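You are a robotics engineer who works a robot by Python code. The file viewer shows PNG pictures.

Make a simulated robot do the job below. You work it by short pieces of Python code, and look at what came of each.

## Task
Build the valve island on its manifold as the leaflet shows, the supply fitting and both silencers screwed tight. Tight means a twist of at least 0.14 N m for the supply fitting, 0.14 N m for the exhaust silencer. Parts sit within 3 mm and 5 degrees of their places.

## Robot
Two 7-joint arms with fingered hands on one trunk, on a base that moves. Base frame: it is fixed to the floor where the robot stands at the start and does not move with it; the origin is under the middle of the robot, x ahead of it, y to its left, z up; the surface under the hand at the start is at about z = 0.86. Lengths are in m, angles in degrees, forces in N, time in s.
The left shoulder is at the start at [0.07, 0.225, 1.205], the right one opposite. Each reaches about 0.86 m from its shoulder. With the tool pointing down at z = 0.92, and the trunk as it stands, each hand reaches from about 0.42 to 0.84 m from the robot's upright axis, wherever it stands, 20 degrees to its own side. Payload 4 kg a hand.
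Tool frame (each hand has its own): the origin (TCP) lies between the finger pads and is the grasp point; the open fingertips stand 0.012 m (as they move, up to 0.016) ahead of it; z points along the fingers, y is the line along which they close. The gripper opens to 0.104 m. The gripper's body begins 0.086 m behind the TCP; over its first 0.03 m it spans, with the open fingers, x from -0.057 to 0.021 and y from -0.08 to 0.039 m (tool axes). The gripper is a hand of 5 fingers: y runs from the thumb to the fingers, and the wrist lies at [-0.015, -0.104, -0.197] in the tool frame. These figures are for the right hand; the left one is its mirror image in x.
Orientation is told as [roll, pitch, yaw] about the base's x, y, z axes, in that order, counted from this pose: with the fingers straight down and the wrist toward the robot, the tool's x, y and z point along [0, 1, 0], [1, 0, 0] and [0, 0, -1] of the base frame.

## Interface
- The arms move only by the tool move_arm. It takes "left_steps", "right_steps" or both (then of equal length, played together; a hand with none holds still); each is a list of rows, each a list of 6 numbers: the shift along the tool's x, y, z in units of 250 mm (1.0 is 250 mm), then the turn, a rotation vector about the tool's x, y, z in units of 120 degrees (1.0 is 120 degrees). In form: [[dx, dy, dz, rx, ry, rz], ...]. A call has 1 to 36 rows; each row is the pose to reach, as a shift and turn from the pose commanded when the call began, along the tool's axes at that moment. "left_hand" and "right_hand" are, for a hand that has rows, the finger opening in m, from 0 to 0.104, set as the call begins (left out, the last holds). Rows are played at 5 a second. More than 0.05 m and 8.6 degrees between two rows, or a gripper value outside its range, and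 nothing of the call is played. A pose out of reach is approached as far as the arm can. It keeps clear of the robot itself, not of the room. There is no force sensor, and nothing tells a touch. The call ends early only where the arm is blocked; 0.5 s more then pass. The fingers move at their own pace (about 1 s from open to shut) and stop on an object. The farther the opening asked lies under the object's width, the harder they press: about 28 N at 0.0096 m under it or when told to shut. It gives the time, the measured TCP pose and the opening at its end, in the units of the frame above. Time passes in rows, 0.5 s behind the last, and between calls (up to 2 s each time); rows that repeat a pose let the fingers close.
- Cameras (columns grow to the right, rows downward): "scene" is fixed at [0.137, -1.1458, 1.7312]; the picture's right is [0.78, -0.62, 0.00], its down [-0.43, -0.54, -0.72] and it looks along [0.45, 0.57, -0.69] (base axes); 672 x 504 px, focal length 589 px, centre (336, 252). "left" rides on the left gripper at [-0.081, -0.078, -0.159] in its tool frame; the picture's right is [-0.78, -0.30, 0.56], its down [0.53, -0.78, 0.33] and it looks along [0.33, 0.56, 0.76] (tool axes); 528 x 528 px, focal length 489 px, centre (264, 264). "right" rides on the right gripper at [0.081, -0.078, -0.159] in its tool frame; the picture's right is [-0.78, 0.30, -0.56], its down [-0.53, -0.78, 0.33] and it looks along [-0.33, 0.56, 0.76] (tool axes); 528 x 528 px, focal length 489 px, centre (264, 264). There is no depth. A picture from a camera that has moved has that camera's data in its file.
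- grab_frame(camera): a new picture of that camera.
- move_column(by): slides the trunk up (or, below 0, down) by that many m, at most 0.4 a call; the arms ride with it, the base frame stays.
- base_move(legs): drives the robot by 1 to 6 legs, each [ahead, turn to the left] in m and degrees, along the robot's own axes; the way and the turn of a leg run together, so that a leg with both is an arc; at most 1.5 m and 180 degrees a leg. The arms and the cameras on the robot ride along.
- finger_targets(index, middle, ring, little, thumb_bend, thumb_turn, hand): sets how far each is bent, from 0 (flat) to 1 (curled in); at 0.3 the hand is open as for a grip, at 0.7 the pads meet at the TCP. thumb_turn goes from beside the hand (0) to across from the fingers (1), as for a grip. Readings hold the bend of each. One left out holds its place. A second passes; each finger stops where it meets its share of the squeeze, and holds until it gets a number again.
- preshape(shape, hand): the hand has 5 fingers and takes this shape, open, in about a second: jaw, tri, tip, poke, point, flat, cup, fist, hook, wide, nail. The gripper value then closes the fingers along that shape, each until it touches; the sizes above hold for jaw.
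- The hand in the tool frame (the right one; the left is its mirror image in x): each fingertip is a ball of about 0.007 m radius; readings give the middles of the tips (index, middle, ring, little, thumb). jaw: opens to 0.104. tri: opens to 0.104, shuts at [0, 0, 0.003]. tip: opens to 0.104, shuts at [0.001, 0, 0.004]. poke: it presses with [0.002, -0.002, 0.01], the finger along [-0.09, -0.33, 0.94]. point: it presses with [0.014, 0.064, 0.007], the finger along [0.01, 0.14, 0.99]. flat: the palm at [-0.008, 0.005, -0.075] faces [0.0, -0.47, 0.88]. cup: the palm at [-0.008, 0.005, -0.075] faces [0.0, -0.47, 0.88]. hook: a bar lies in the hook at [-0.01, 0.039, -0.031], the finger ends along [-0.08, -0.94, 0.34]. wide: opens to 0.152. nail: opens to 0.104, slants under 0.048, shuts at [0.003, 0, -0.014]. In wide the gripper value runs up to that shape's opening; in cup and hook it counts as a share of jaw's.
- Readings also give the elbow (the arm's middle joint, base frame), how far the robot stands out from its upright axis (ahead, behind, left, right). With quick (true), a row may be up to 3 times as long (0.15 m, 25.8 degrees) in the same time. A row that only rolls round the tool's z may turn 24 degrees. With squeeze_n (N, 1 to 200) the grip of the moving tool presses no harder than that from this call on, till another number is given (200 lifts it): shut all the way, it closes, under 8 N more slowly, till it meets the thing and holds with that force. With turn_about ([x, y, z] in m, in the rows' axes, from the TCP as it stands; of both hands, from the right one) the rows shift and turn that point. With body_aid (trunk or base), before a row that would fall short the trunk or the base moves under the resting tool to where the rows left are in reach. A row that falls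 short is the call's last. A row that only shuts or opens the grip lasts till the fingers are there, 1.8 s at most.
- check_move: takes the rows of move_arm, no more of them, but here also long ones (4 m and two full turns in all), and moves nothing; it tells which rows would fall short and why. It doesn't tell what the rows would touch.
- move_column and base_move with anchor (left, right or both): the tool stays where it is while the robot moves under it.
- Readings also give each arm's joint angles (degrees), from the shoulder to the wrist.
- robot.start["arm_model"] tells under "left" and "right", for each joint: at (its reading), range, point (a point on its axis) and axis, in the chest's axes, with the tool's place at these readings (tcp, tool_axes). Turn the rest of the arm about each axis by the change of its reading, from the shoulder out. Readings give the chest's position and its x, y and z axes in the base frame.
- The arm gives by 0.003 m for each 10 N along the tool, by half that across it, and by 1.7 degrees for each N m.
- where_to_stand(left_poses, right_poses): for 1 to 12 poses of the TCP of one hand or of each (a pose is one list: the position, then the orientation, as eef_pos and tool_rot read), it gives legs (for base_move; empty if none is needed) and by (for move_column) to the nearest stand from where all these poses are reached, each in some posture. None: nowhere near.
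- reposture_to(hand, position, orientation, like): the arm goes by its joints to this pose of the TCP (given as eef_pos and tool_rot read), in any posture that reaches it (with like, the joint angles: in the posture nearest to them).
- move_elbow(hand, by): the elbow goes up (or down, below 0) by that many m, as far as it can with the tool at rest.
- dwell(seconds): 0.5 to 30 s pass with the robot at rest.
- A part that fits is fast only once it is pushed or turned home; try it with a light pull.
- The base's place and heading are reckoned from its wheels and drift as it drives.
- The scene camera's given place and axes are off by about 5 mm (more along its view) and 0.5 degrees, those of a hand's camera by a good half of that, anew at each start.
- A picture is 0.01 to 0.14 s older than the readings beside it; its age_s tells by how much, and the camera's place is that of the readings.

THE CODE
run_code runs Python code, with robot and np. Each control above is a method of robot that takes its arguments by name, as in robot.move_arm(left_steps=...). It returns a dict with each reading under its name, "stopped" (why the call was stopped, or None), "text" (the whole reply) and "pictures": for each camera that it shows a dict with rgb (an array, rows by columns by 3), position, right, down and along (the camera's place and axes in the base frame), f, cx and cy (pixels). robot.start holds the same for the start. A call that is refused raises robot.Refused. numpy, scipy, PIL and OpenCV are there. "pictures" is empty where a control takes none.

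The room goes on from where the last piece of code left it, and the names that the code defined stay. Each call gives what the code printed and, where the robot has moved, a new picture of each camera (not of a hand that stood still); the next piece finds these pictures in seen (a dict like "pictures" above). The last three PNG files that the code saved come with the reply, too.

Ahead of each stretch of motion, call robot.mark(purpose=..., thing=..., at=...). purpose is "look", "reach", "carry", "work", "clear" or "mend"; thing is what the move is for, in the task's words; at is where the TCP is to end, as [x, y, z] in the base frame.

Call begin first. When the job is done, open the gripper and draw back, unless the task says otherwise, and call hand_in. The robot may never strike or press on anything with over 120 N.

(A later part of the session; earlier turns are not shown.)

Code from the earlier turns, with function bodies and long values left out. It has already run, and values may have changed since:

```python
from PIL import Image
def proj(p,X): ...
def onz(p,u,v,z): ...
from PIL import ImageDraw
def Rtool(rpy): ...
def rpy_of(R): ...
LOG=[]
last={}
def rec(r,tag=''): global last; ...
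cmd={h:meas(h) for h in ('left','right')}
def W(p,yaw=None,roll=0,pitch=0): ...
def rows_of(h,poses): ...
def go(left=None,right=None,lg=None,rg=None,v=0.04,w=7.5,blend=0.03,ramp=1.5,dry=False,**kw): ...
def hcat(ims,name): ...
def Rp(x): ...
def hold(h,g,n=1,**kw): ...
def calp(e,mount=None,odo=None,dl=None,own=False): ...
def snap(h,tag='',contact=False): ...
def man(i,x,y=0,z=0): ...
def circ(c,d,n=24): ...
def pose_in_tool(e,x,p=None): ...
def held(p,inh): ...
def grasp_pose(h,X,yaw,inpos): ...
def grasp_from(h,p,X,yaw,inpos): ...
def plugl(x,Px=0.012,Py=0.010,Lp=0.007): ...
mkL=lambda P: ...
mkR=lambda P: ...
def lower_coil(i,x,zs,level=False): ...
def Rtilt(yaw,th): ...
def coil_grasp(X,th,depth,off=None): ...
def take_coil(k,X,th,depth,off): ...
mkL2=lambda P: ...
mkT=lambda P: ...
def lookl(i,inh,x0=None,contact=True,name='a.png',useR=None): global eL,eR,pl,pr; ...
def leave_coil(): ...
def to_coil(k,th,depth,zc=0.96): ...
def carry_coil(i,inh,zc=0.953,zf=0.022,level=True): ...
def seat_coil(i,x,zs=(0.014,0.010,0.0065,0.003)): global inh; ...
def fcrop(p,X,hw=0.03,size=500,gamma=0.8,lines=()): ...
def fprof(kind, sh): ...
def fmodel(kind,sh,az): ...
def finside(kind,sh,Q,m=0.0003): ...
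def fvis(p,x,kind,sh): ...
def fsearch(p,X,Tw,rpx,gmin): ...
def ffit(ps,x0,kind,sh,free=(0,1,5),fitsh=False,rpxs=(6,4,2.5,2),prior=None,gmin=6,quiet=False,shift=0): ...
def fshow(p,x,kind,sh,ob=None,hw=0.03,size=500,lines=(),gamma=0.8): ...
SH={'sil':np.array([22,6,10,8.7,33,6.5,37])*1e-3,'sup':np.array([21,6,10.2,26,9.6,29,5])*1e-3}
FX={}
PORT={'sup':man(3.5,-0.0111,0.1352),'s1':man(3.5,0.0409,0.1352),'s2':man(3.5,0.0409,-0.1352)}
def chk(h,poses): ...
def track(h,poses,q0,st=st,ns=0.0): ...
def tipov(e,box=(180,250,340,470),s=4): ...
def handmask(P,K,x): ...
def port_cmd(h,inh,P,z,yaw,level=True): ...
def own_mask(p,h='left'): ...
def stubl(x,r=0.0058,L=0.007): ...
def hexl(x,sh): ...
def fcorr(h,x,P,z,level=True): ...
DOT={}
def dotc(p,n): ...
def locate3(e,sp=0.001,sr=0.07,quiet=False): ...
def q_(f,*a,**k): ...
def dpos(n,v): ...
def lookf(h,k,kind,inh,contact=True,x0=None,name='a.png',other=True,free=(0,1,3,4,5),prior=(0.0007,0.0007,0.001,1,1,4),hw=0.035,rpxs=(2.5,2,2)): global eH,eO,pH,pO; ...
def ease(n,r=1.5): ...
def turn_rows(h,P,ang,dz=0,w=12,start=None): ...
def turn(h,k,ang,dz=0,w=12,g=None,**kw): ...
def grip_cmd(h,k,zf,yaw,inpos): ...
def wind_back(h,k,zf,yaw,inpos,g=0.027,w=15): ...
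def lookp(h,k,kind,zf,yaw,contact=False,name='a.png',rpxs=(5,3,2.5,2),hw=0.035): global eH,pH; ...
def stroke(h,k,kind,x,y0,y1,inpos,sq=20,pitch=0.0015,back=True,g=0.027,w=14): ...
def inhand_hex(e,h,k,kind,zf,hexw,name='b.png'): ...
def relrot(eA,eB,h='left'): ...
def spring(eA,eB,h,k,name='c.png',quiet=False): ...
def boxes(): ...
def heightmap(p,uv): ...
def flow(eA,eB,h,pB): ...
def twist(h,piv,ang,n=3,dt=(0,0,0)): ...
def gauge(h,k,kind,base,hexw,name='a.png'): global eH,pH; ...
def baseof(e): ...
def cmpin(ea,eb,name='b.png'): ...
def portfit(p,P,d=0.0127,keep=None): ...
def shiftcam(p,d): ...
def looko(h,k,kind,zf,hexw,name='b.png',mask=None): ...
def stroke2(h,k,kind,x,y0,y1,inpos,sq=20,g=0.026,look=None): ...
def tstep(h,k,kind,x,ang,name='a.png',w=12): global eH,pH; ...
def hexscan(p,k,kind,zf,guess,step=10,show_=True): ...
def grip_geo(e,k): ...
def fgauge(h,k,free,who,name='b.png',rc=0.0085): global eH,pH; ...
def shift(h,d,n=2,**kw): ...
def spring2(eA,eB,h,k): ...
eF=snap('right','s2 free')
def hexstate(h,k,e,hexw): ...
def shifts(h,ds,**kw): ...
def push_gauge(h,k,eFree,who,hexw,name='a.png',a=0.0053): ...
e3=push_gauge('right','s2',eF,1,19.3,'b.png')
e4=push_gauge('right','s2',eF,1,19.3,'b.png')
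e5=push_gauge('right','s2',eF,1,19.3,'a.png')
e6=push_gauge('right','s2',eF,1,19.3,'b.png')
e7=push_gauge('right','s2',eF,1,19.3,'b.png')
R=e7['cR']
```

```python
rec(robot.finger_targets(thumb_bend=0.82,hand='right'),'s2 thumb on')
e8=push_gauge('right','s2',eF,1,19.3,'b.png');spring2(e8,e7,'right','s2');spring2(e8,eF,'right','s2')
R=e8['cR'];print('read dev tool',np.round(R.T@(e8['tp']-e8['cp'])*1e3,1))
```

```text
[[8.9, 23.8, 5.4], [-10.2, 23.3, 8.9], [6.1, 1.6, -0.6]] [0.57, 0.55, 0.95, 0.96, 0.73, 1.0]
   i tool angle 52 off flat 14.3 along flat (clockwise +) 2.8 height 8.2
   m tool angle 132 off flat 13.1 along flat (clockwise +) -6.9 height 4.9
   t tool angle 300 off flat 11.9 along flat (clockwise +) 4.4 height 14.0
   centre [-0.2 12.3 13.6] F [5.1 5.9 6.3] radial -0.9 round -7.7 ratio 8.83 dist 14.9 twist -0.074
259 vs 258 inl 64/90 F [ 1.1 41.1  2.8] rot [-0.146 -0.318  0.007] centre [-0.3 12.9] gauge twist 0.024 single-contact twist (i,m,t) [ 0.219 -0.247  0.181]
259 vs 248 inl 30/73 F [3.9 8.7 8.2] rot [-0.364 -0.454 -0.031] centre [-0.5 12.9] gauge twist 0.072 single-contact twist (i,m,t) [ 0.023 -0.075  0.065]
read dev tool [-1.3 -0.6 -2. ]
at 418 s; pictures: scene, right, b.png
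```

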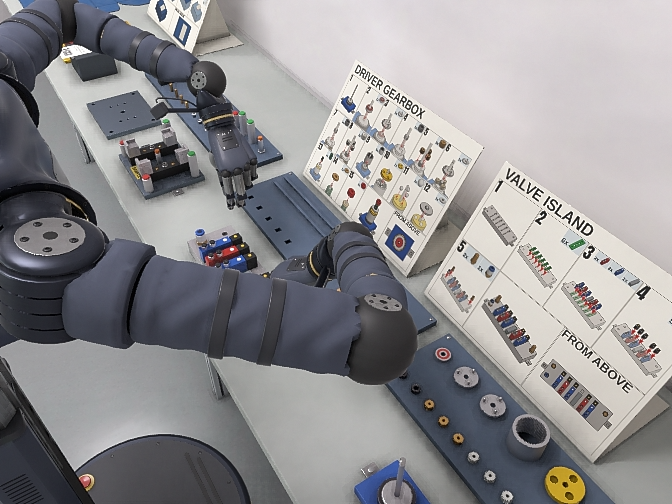

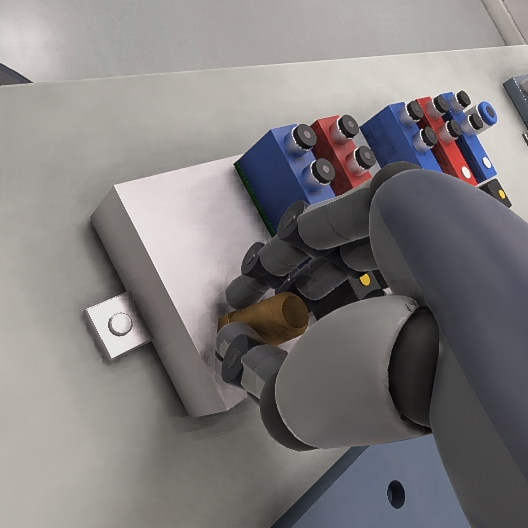

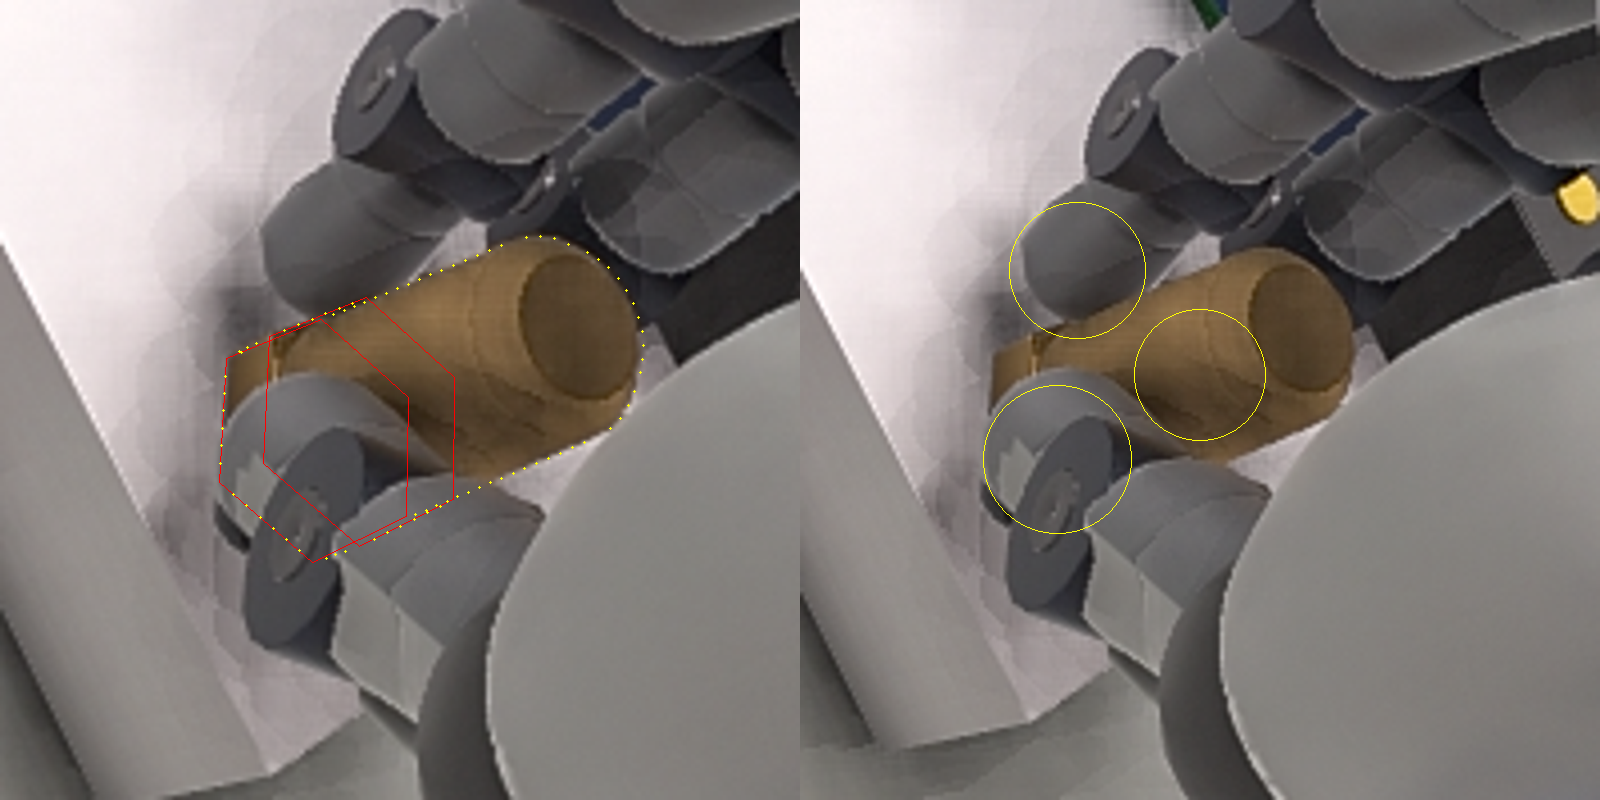

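```python
for i,e in enumerate(LOG):
    if i>=165 and i<=227 and e['cam']!='scene' and 'cp' in e and (e['tag'].startswith('s2') or e['cam']=='right' or i<183):
        print(i,e['cam'],e['tag'],e['t'],np.round(e['cp'],4),np.round(rpy_of(e['cR']),1))
print(FX)
```

```text
165 left K1 238.2 [ 0.5423 -0.3273  0.9453] [ -0.5  -8.6 -93.9]
166 right K1 238.2 [ 0.58 -0.65  1.  ] [  0.   0. 105.]
167 left K1 239.4 [ 0.5418 -0.325   0.9225] [ -0.5  -8.6 -94.4]
168 right K1 239.4 [ 0.58 -0.65  1.  ] [  0.   0. 105.]
169 left K1 240.9 [ 0.5418 -0.325   0.9235] [ -0.5  -8.6 -94.4]
170 right K1 240.9 [ 0.58 -0.65  1.  ] [  0.   0. 105.]
171 left sup above 247.2 [ 0.6275 -0.4992  0.93  ] [  0.   0. -88.]
172 right after K1 247.2 [ 0.58 -0.65  1.  ] [  0.   0. 105.]
173 left sup above 247.2 [ 0.6275 -0.4992  0.93  ] [  0.   0. -88.]
174 left sup closed 250.8 [ 0.6291 -0.4971  0.8963] [  0.   0. -88.]
175 left sup hover 253.9 [ 0.4888 -0.267   0.9446] [  0.   0. -82.]
176 right sup hover 253.9 [ 0.58 -0.65  1.  ] [  0.   0. 105.]
177 left sup port 255.4 [ 0.4882 -0.2669  0.9199] [ -1.3  -0.2 -82. ]
178 right sup port 255.4 [ 0.58 -0.65  1.  ] [  0.   0. 105.]
179 left sup port 256.3 [ 0.4886 -0.2678  0.9194] [ -1.3  -0.2 -82. ]
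180 left sup port 256.9 [ 0.4886 -0.2676  0.9164] [ -1.3  -0.2 -82. ]
181 left sup port 260.3 [ 0.4906 -0.2684  0.9167] [ -1.3  -0.2 120. ]
182 left sup port 264.4 [ 0.4886 -0.2673  0.92  ] [  0.   0. -82.]
203 right look 321.7 [ 0.58 -0.65  1.  ] [  0.   0. 105.]
206 right s2 above 327.0 [ 0.6147 -0.6378  0.936 ] [  0.   0. 110.]
207 right s2 closed 330.3 [ 0.6136 -0.6387  0.8997] [  0.   0. 110.]
208 right s2 hover 332.8 [ 0.5123 -0.5432  0.9451] [  0.   0. 110.]
209 left s2 hover 332.8 [ 0.555 -0.3    1.   ] [   0.    0. -100.]
210 right s2 hover 334.1 [ 0.512  -0.5431  0.9262] [ -0.4  -1.1 110. ]
211 left s2 hover 334.1 [ 0.555 -0.3    1.   ] [   0.    0. -100.]
212 right s2 port 335.0 [ 0.5119 -0.5432  0.9216] [ -0.4  -1.1 110. ]
213 left s2 port 335.0 [ 0.555 -0.3    1.   ] [   0.    0. -100.]
214 right s2 port 340.8 [ 0.5135 -0.5405  0.9221] [   0.    0. -138.]
215 left s2 port 340.8 [ 0.555 -0.3    1.   ] [   0.    0. -100.]
216 left s2 port 340.8 [ 0.555 -0.3    1.   ] [   0.    0. -100.]
217 right s2 port 340.8 [ 0.5135 -0.5405  0.9221] [   0.    0. -138.]
218 left s2 port 349.6 [ 0.555 -0.3    1.   ] [   0.    0. -100.]
219 right s2 port 349.6 [ 0.5135 -0.5405  0.9211] [   0.    0. -138.]
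220 left s2 port 358.7 [ 0.555 -0.3    1.   ] [   0.    0. -100.]
221 right s2 port 358.7 [ 0.5135 -0.5405  0.9202] [   0.    0. -138.]
222 left s2 port 367.6 [ 0.555 -0.3    1.   ] [   0.    0. -100.]
223 right s2 port 367.6 [ 0.5135 -0.5405  0.9193] [   0.    0. -138.]
224 left s2 port 376.5 [ 0.555 -0.3    1.   ] [   0.    0. -100.]
225 right s2 port 376.5 [ 0.5135 -0.5405  0.9185] [   0.    0. -138.]
226 left s2 port 385.1 [ 0.555 -0.3    1.   ] [   0.    0. -100.]
227 right s2 port 385.1 [ 0.5135 -0.5405  0.9178] [   0.    0. -138.]
{'sup': array([ 0.629 , -0.498 ,  0.8771,  0.    ,  0.    , -6.5703]), 's1': array([ 0.6217, -0.5676,  0.8773,  0.    ,  0.    , -5.8718]), 's2': array([ 0.6145, -0.6373,  0.8773,  0.    ,  0.    , -5.244 ])}
at 418 s; pictures: none, as the robot has not moved
```

```python
P=PORT['s1'];s0=cmd['right']
pre=[(s0[0]+[0,0,0.06],s0[1]),W([0.6217,-0.5676,0.95],110),W([0.6217,-0.5676,0.90],110),W([0.6217,-0.5676,0.98],110),W([0.56,-0.30,0.98],120),W(P+[0,0,0.025],120)]
for seq in ([100,80,60,40],[150,180,210,230,250,270]):
    print(seq,chk('right',pre+[W(P+[0,0,0.025],a) for a in seq]))
P2=PORT['sup']
print(chk('right',pre+[W(P+[0,0,0.06],120),W(P2+[0,0,0.06],120)]+[W(P2+[0,0,0.012],a) for a in (120,100,80,60)]))
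print(chk('left',[W([0.56,-0.16,0.99],-90)]))
eS=snap('scene','s');ps=calp(eS) if 'calp' in globals() else eS
for nm,(u,v) in dict(a=(145,193),b=(203,177),c=(120,157)).items(): print(nm,np.round(onz(ps,u,v,0.877),3))
Image.fromarray(eS['rgb'][60:300,60:340]).resize((1120,960),Image.LANCZOS).save('a.png')
```

```text
[100, 80, 60, 40] right hand would fall short: row 6, 7, 8, 9, 10 (row 6: the arm would meet the other arm; short by 0.034 m and 0.0 degrees; another posture of the arm reaches the last pose; with body_aid the robot looks for a place from which the rows are in reach)
right fingertips at the last pose, as now bent (base frame): [[0.554, -0.25, 0.916], [0.566, -0.265, 0.912], [0.552, -0.296, 0.976], [0.559, -0.305, 0.983], [0.539, -0.267, 0.922]]
[150, 180, 210, 230, 250, 270] right hand would fall short: row 6, 7, 8, 9, 10, 11, 12 (row 6: the arm would meet the other arm; short by 0.034 m and 0.0 degrees; no clear posture reaches the last pose from here; with body_aid the robot looks for a place from which the rows are in reach)
right fingertips at the last pose, as now bent (base frame): [[0.551, -0.296, 0.916], [0.532, -0.295, 0.912], [0.517, -0.265, 0.976], [0.506, -0.264, 0.983], [0.548, -0.273, 0.922]]
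right hand would fall short: row 6, 7, 8, 9, 10, 11, 12 (row 6: the arm would meet the other arm; short by 0.034 m and 0.0 degrees; another posture of the arm reaches the last pose; with body_aid the robot looks for a place from which the rows are in reach)
right fingertips at the last pose, as now bent (base frame): [[0.494, -0.242, 0.903], [0.51, -0.252, 0.899], [0.508, -0.286, 0.963], [0.517, -0.292, 0.97], [0.485, -0.263, 0.909]]
every row is in reach
left fingertips at the last pose, as now bent (base frame): [[0.551, -0.179, 0.987], [0.569, -0.179, 0.987], [0.585, -0.152, 1.046], [0.596, -0.15, 1.053], [0.56, -0.137, 0.988]]
a [ 0.474 -0.013  0.877]
b [ 0.613 -0.041  0.877]
c [0.488 0.163 0.877]
at 418 s; pictures: scene, a.png
```

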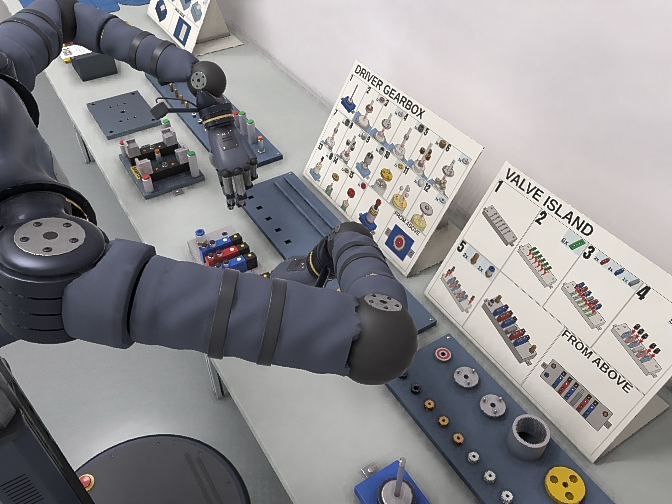

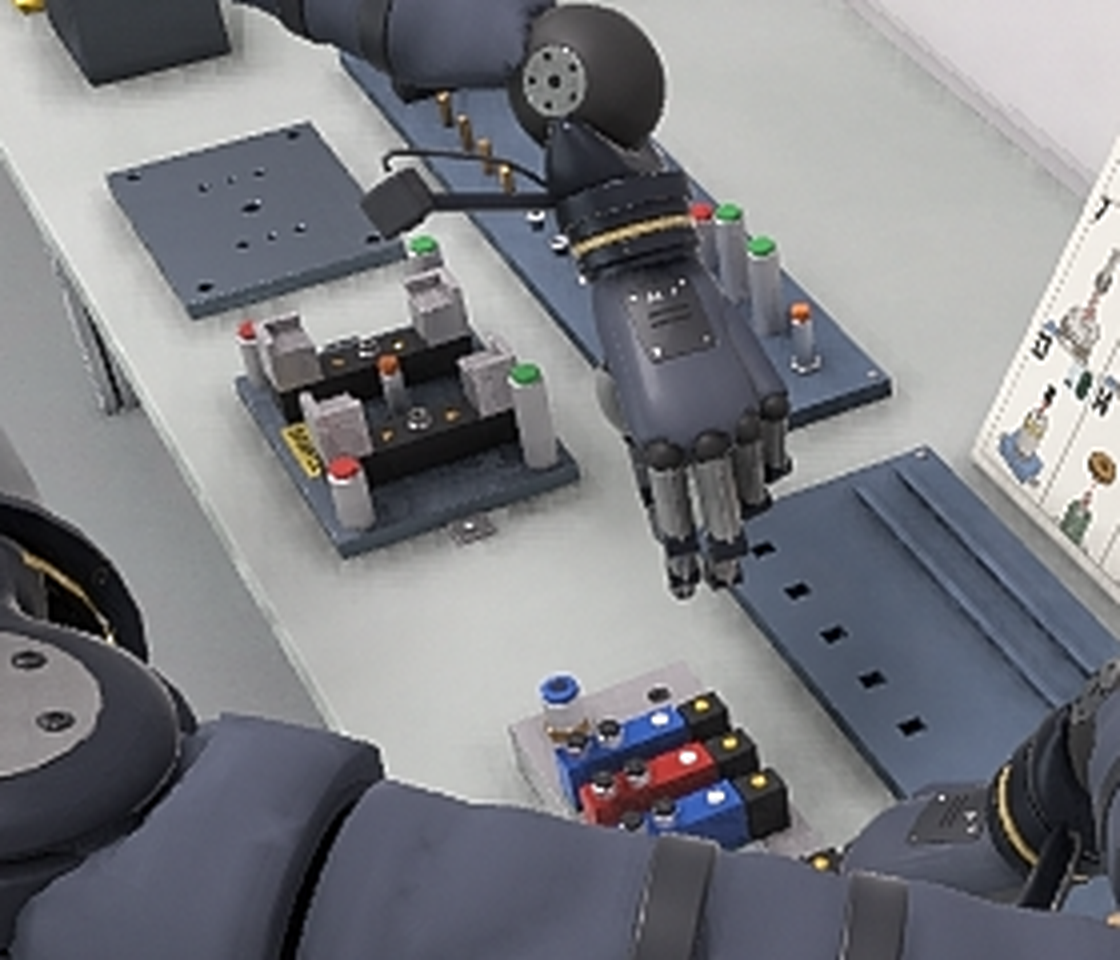

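```python
LO2=W([0.55,-0.03,1.03],-92)
def chk2(rp,lp):
    n=len(rp);lp=lp+[lp[-1]]*(n-len(lp));t=robot.check_move(right_steps=rows_of('right',rp),left_steps=rows_of('left',lp))['text']
    return '\n'.join(l for l in t.split('\n') if 'fingertips' not in l)
for seq in ([100,90,80,70,60,50,40],[150,180,210,220,230,240,250,260,270]):
    print(seq,chk2(pre+[W(P+[0,0,0.025],a) for a in seq],[LO2]))
print(chk2(pre+[W(P+[0,0,0.06],120),W(P2+[0,0,0.06],120)]+[W(P2+[0,0,0.012],a) for a in (120,100,80,60)],[LO2]))
# where things would appear
def fakecam(h,pose):
    e=[x for x in LOG if x['cam']==h and 'cp' in x][-1];p=calp(e);Q=pose[1]@p['tR'].T;q=dict(p);q['position']=pose[0]+Q@(p['position']-p['tp'])
    for n in ('right','down','along'): q[n]=Q@p[n]
    return q,e
ims=[]
for h,pose in (('left',LO2),('right',W(P+[0,0,0.045],120)),('right',W(P+[0,0,0.025],240))):
    q,e=fakecam(h,pose);im=Image.fromarray(e['rgb']//2+60).resize((660,660));d=ImageDraw.Draw(im)
    C=[man(1,-0.03,0.07),man(1,0.06,0.07),man(6,0.06,-0.07),man(6,-0.03,-0.07)]
    d.line([tuple(proj(q,c)*1.25) for c in C+C[:1]],fill=(255,255,0),width=2)
    for X,col in [(PORT['s1'],(255,0,0)),(PORT['sup'],(0,0,255))]+[(DOT[n][0],(0,255,0)) for n in DOT]:
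        u=proj(q,X)*1.25;d.ellipse([u[0]-5,u[1]-5,u[0]+5,u[1]+5],fill=col)
    ims.append(im)
hcat(ims,'a.png')
```

```text
[100, 90, 80, 70, 60, 50, 40] every row is in reach
[150, 180, 210, 220, 230, 240, 250, 260, 270] right hand would fall short: row 8, 9, 10, 11, 12, 13, 14, 15 (row 8: the arm would meet the robot's body; short by 0.0 m and 25.0 degrees; no clear posture reaches the last pose from here; with body_aid the robot looks for a place from which the rows are in reach)
every row is in reach
at 418 s; pictures: scene, a.png
```

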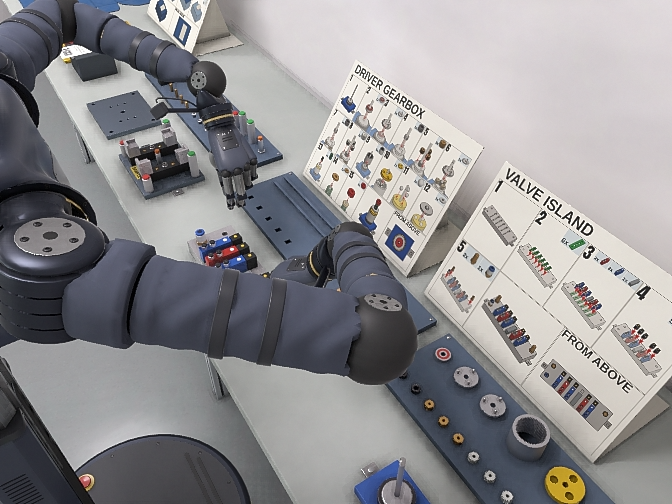

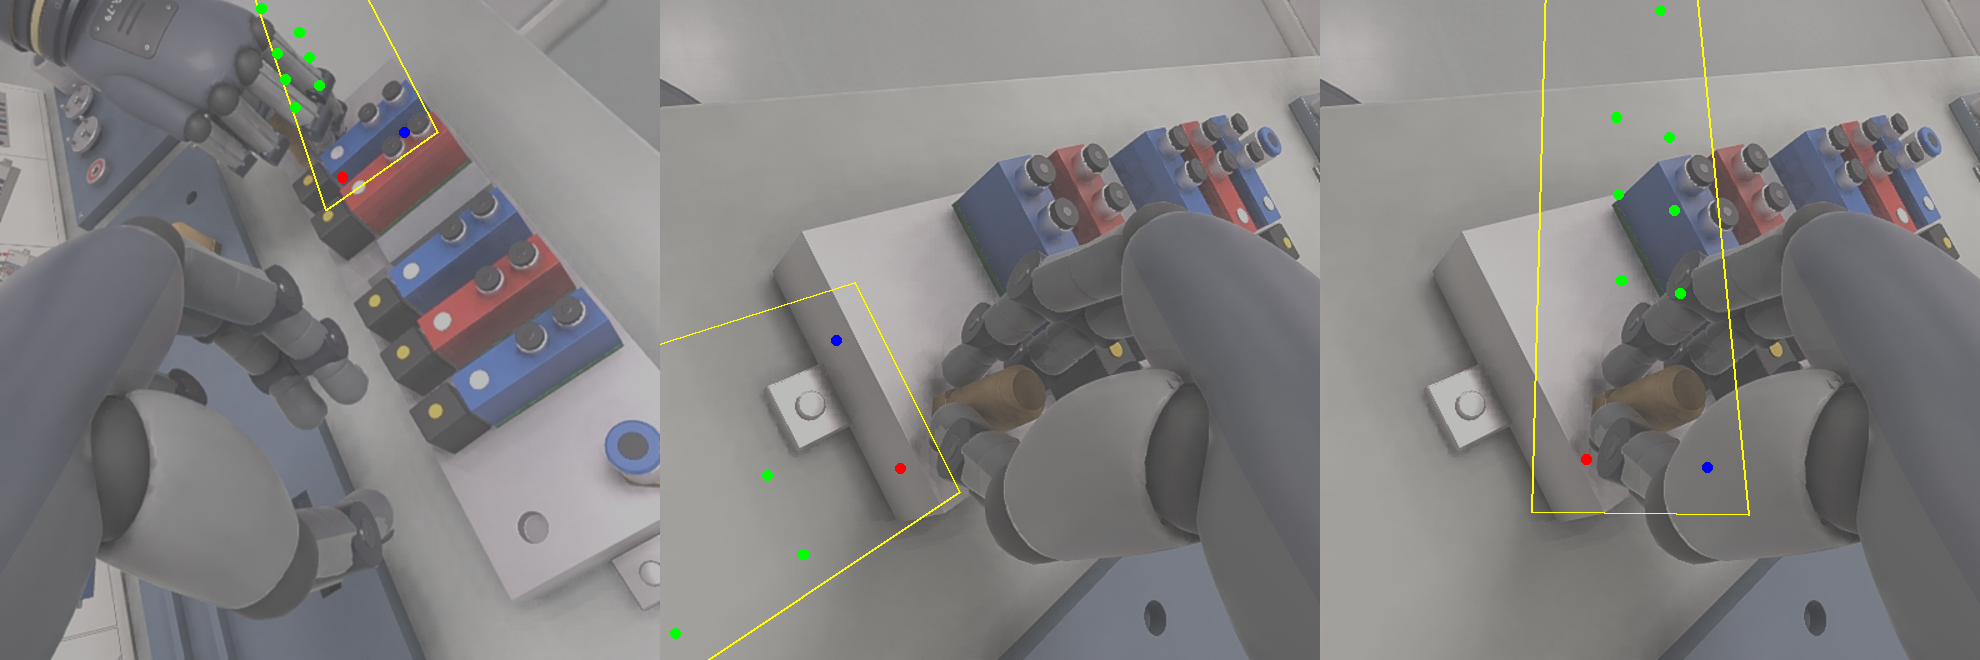

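```python
robot.mark(purpose='clear',thing='exhaust silencer (right)',at=[round(float(v),4) for v in cmd['right'][0]+cmd['right'][1]@np.array([0,0.007,-0.05])])
shifts('right',[(0,3.5,-0.7),(0,7,-1.8),(0,7,-5),(0,7,-16),(0,7,-36),(0,7,-52)],right_hand=0.034)
eR=snap('right','s2 after');p=locate3(eR,sp=0.001);p['fmask']=own_mask(p,'right')
sc,y,ob=hexscan(p,'s2','sil',0.0003,19,show_=False);print(sc,y[5],np.round((y[:2]-PORT['s2'][:2])*1e3,2),last['right_shape'],last['right_fingertips'])
eL=snap('left','s2 obs');pl=locate3(eL,sp=0.001)
hcat([fshow(p,y,'sil',SH['sil'],ob,hw=0.035,size=800,lines=hexl(y,SH['sil'])[:1]),fshow(pl,y,'sil',SH['sil'],None,hw=0.035,size=800,lines=hexl(y,SH['sil'])[:1])],'a.png')
```

```text
loc3 right 49 med 0.21 1 dots rms 0.13 [-0.48  0.97 -0.24  0.   -0.04  0.06]
32.44284295481959 18.405065274219947 [0.01 0.05] tri [[0.0091, 0.0248, 0.0041], [-0.0082, 0.0237, 0.0037], [-0.0253, -0.0071, -0.0549], [-0.0361, -0.0074, -0.0624], [-0.0001, -0.0249, 0.0028]]
loc3 left 97 med 0.16 10 dots rms 0.07 [-0.38 -0.48  0.31 -0.03 -0.04  0.02]
at 420 s; pictures: scene, right, a.png
```

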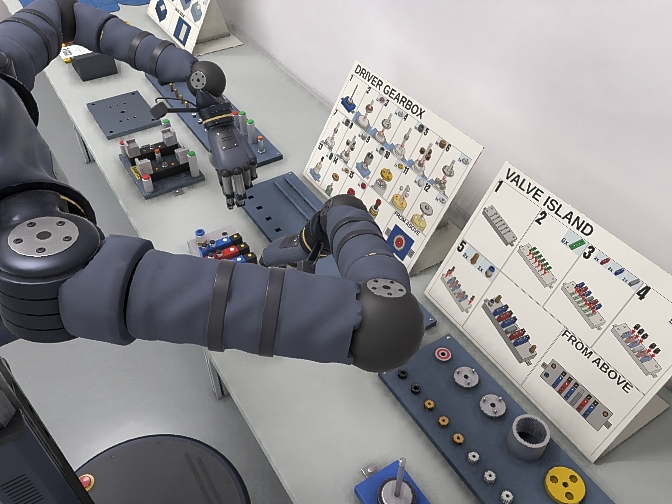

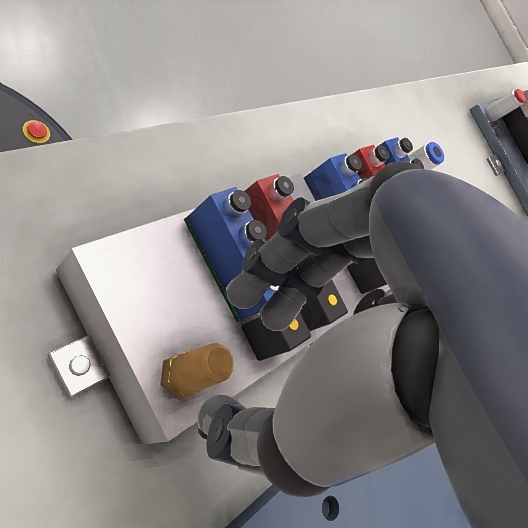

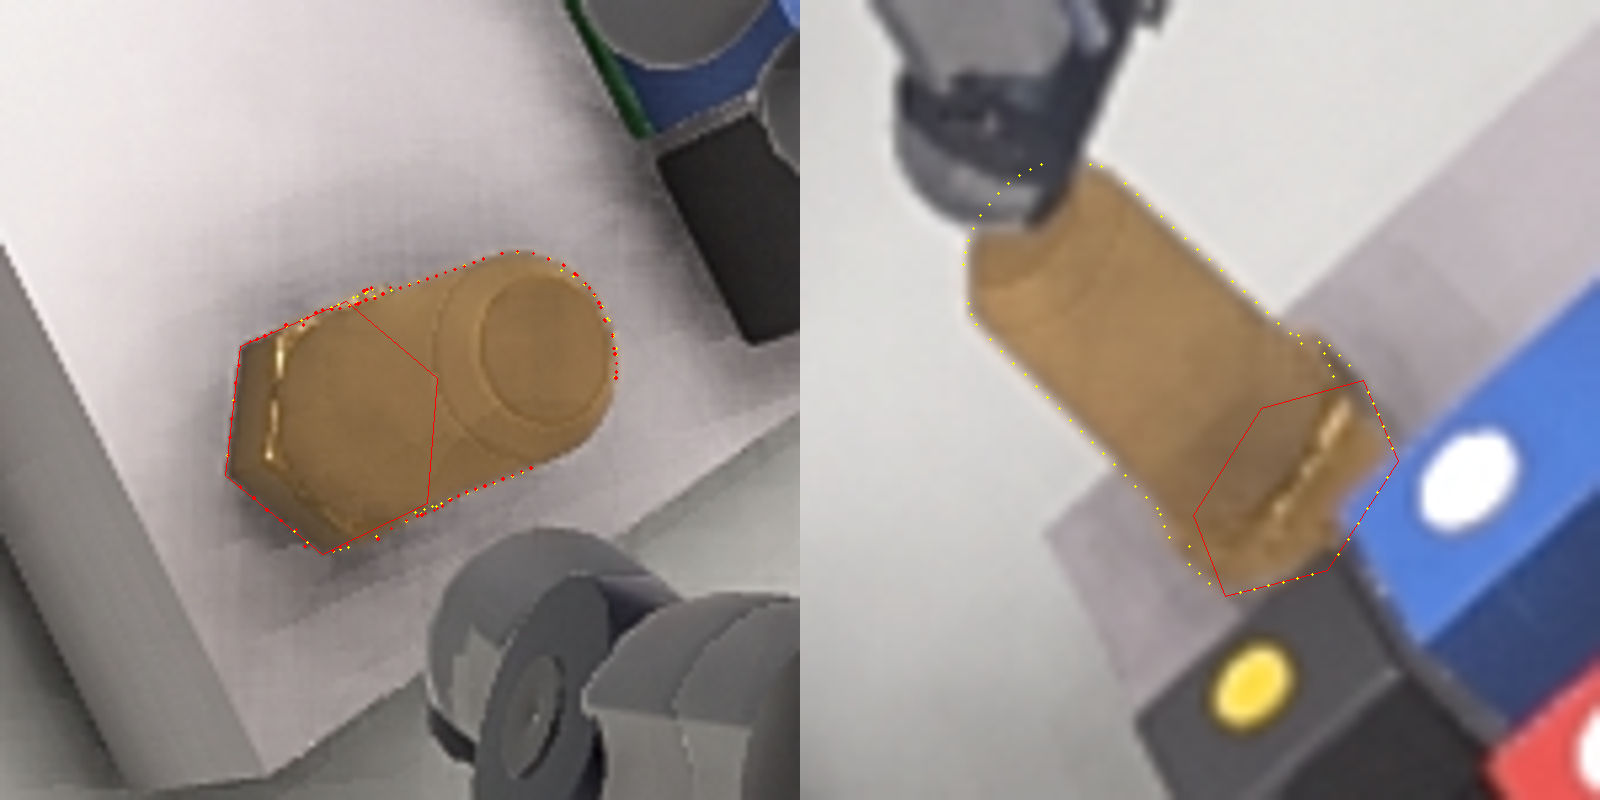

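```python
INP=(0.0005,0.0015,0.0232)
g=grasp_pose('left',FX['s1'][:3],-88,INP);ab=(g[0]+[0,0,0.037],g[1])
robot.mark(purpose='reach',thing='exhaust silencer (left)',at=[round(float(v),4) for v in g[0]])
RP=W([0.52,-0.73,1.02],105)
print(go(left=[(g[0]+[-0.005,0.03,0.085],g[1]),ab],right=[(cmd['right'][0]+[0,-0.04,0.04],cmd['right'][1]),RP],dry=True)['text'].split('\n')[0])
go(left=[(g[0]+[-0.005,0.03,0.085],g[1]),ab],right=[(cmd['right'][0]+[0,-0.04,0.04],cmd['right'][1]),RP],lg=0.034)
eA=snap('left','s1 above');pA=calp(eA);pA['fmask']=own_mask(pA,'left')
x=ffit([pA],FX['s1'],'sil',SH['sil'],free=(0,1),rpxs=(7,5,3));x=ffit([pA],x,'sil',SH['sil'],free=(0,1,5),rpxs=(3,2,2))
print(np.round((x[:3]-FX['s1'][:3])*1e3,2),np.round((pA['tp']-eA['cp'])*1e3,2))
fshow(pA,x,'sil',SH['sil'],ffit.ob[0],hw=0.04,size=800,lines=hexl(x,SH['sil'])[:1]).save('a.png')
```

```text
every row is in reach
left t 422.3 pos [ 0.6203 -0.5662  0.9375] [-0.2, 0.0, -88.4] dev mm [-1.3  1.2  1.1] deg [-0.01  0.2  -0.4 ] gap 0.0331 q [  78.   14. -104.   82.   93.  -36.  -19.]
right t 422.3 pos [ 0.5203 -0.7286  1.0208] [0.2, 0.1, 105.1] dev mm [0.3 1.4 0.8] deg [-0.15  0.17  0.1 ] gap 0.033 q [  89.   67. -105.  103.  125.  -69.  -86.]
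ffit [ 622.42 -566.89  877.28] [ 0.    0.   -5.87] n [73] med 0.16 inl 0.88  
ffit [ 622.46 -566.92  877.28] [ 0.    0.   -5.99] n [73] med 0.13 inl 0.88  
[0.79 0.69 0.  ] [-0.63  1.27  1.02]
at 422 s; pictures: scene, right, left, a.png
```

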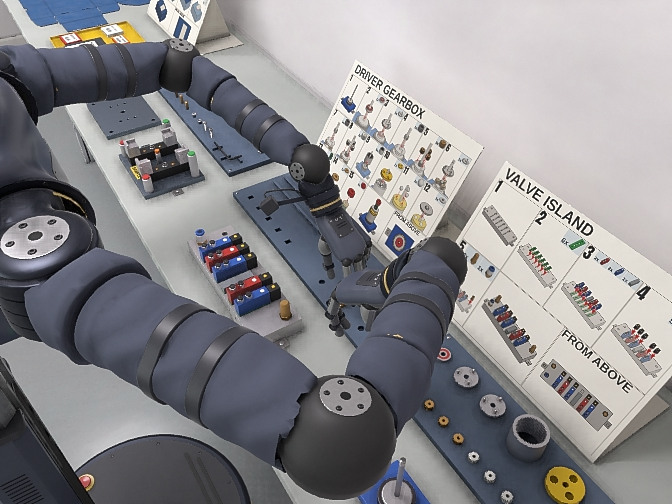

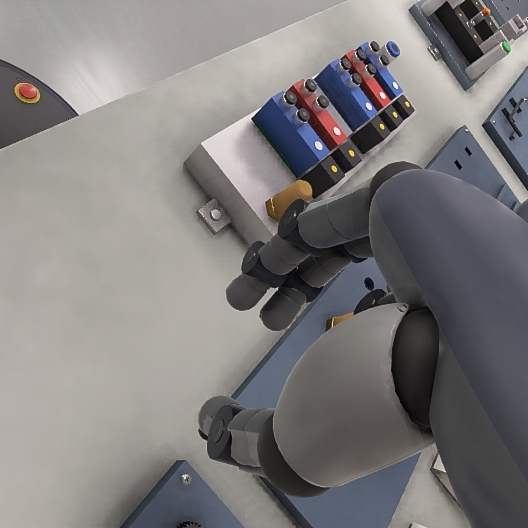

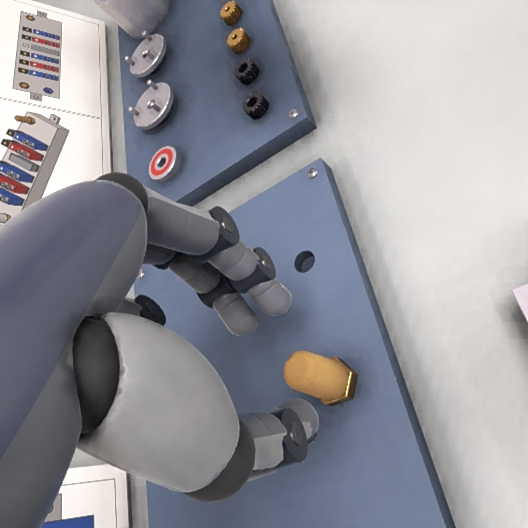

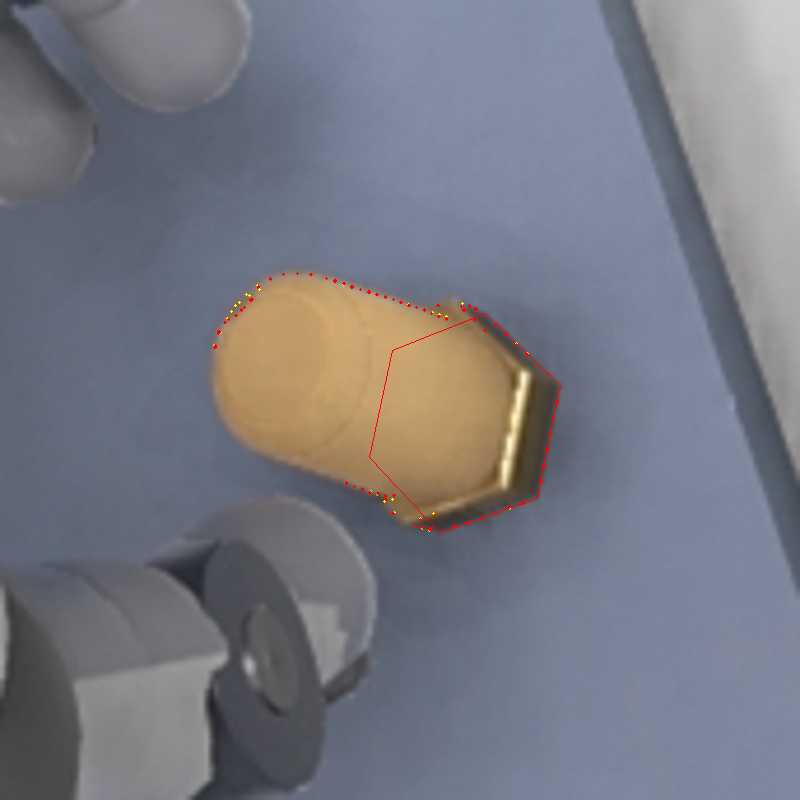

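```python
XS1=x.copy()
g=grasp_from('left',dict(tp=pA['tp'],cp=eA['cp']),x[:3],-88,INP)
go(left=[(g[0]+[0,0,0.018],g[1]),g],v=0.014,blend=0.008)
hold('left',0,n=1,squeeze_n=20)
eC=snap('left','s1 closed',True);pC=calp(eC);pC['fmask']=own_mask(pC,'left')
x=ffit([pC],XS1,'sil',SH['sil'],free=(0,1),rpxs=(5,3));x=ffit([pC],x,'sil',SH['sil'],free=(0,1,3,4,5),rpxs=(3,2,2),prior=(0.001,0.001,0.001,1.5,1.5,8))
inh=pose_in_tool(None,x,pC);print('in hand',np.round(inh[0]*1e3,2),np.round(inh[1][:,2],3),last['left_fingertips'])
fshow(pC,x,'sil',SH['sil'],ffit.ob[0],hw=0.04,size=800,lines=hexl(x,SH['sil'])[:1]).save('a.png')
```

```text
left t 423.8 pos [ 0.6218 -0.5654  0.9008] [-0.1, 0.0, -88.4] dev mm [-0.7  1.3  1.3] deg [-0.   0.1 -0.4] gap 0.0331 q [  74.   12. -104.   77.   92.  -34.  -23.]
left t 425.5 pos [ 0.6221 -0.5658  0.9004] [-0.1, 0.0, -88.4] dev mm [-0.4  0.9  0.9] deg [-0.   0.1 -0.4] gap 0.0096 q [  74.   12. -104.   77.   92.  -34.  -23.]
ffit [ 622.62 -566.62  877.28] [ 0.    0.   -5.99] n [64] med 0.66 inl 0.36  
ffit [ 622.95 -565.77  877.28] [ 1.58 -0.91 -3.79] n [64] med 0.39 inl 0.56  
in hand [ 1.56  0.06 23.63] [-0.02   0.026 -0.999] [[-0.0102, 0.0086, 0.0041], [0.0095, 0.0118, 0.0038], [0.0255, -0.0079, -0.0594], [0.0363, -0.0072, -0.0658], [0.0006, -0.0125, 0.0019]]
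at 425 s; pictures: scene, left, a.png
```

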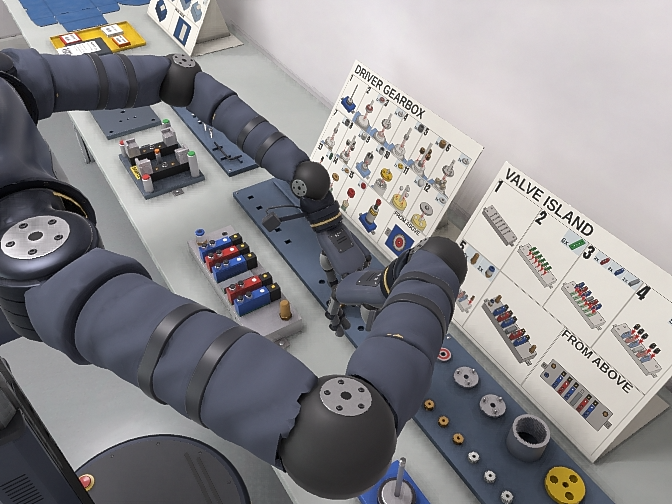

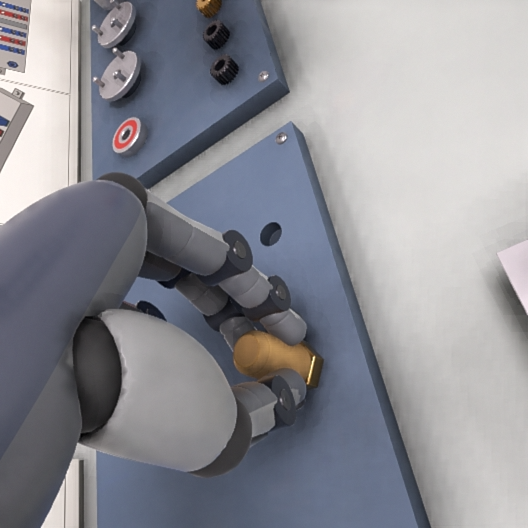

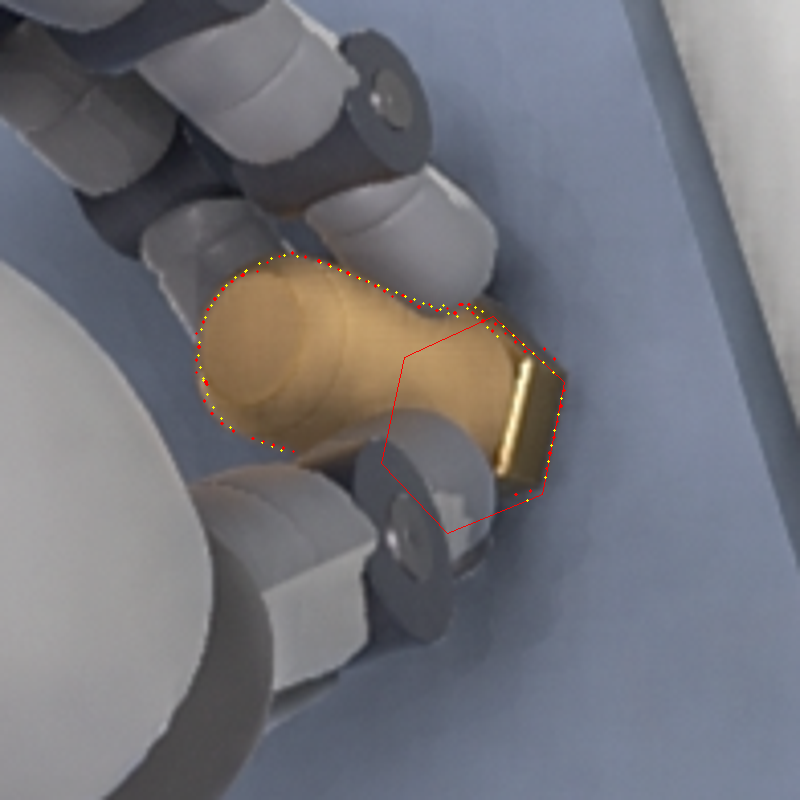

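```python
inh0=(np.array([0.0007,0.0010,0.0232]),Rtool([0,0,-88]).T@Rp(XS1))
hv=port_cmd('left',inh0,PORT['s1'],0.028,-82,level=False)
robot.mark(purpose='carry',thing='exhaust silencer (left)',at=[round(float(v),4) for v in hv[0]-[0,0,0.023]])
s0=cmd['left']
go(left=[(s0[0]+[0,0,0.03],s0[1]),(s0[0]+[-0.012,0.05,0.082],s0[1]),(hv[0]+[0.006,-0.012,0.036],hv[1]),hv],v=0.035,blend=0.025)
eH=snap('left','s1 hover',True);pH=locate3(eH,sp=0.001);pH['fmask']=own_mask(pH,'left')
x0=held(pH,inh0)
x=ffit([pH],x0,'sil',SH['sil'],free=(0,1),rpxs=(6,4,3))
sc=None
res=[]
for d in (-20,-10,0,10,20):
    x1=x.copy();x1[5]+=d;x1=ffit([pH],x1,'sil',SH['sil'],free=(0,1,3,4,5),rpxs=(4,3,2,2),prior=(0.002,0.002,0.001,3,3,15));res.append((x1,ffit.ob[0]))
Pn=portfit(pH,PORT['s1'])
x,ob=res[2]
print('in hand',np.round(pose_in_tool(None,x,pH)[0]*1e3,2),last['left_fingertips'],last['left_finger_gap'])
hcat([fshow(pH,x,'sil',SH['sil'],ob,hw=0.04,size=800,lines=[circ(PORT['s1'],0.0127)]+hexl(x,SH['sil'])[:1]+stubl(x)),fcrop(pH,x[:3]+[0,0,0.014],0.04,800,0.8,())[0]],'a.png')
```

```text
left t 428.6 pos [ 0.5391 -0.2724  0.9446] [-0.1, 0.3, -82.1] dev mm [-1.1  0.4 -0.7] deg [ 0.28  0.14 -0.1 ] gap 0.0082 q [  80.   67. -110.  119.   92.  -33.  -34.]
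loc3 left 83 med 0.22 9 dots rms 0.09 [ 0.01 -0.15  0.59 -0.09 -0.07  0.04]
ffit [ 541.32 -272.91  922.44] [ 0.19  0.05 -0.03] n [64] med 0.57 inl 0.45  
ffit [ 541.09 -271.52  922.44] [ 2.65  1.21 -9.58] n [57] med 0.37 inl 0.61  
ffit [ 541.13 -271.74  922.44] [ 2.33  0.99 -7.85] n [59] med 0.35 inl 0.58  
ffit [ 541.48 -271.19  922.44] [ 3.38 -0.37  7.49] n [62] med 0.38 inl 0.65  
ffit [ 541.59 -271.82  922.44] [ 2.25 -0.55 10.09] n [62] med 0.47 inl 0.58  
ffit [ 541.2  -271.84  922.44] [ 2.37 -0.05 15.02] n [63] med 0.39 inl 0.56  
port off [-0.07 -0.05] 40 med 0.09
in hand [ 1.82 -1.   23.21] [[-0.0085, 0.0089, 0.0041], [0.0098, 0.0122, 0.0041], [0.025, -0.0039, -0.0664], [0.0371, -0.0045, -0.0706], [0.0006, -0.0125, 0.0019]] 0.0082
at 429 s; pictures: scene, left, a.png
```

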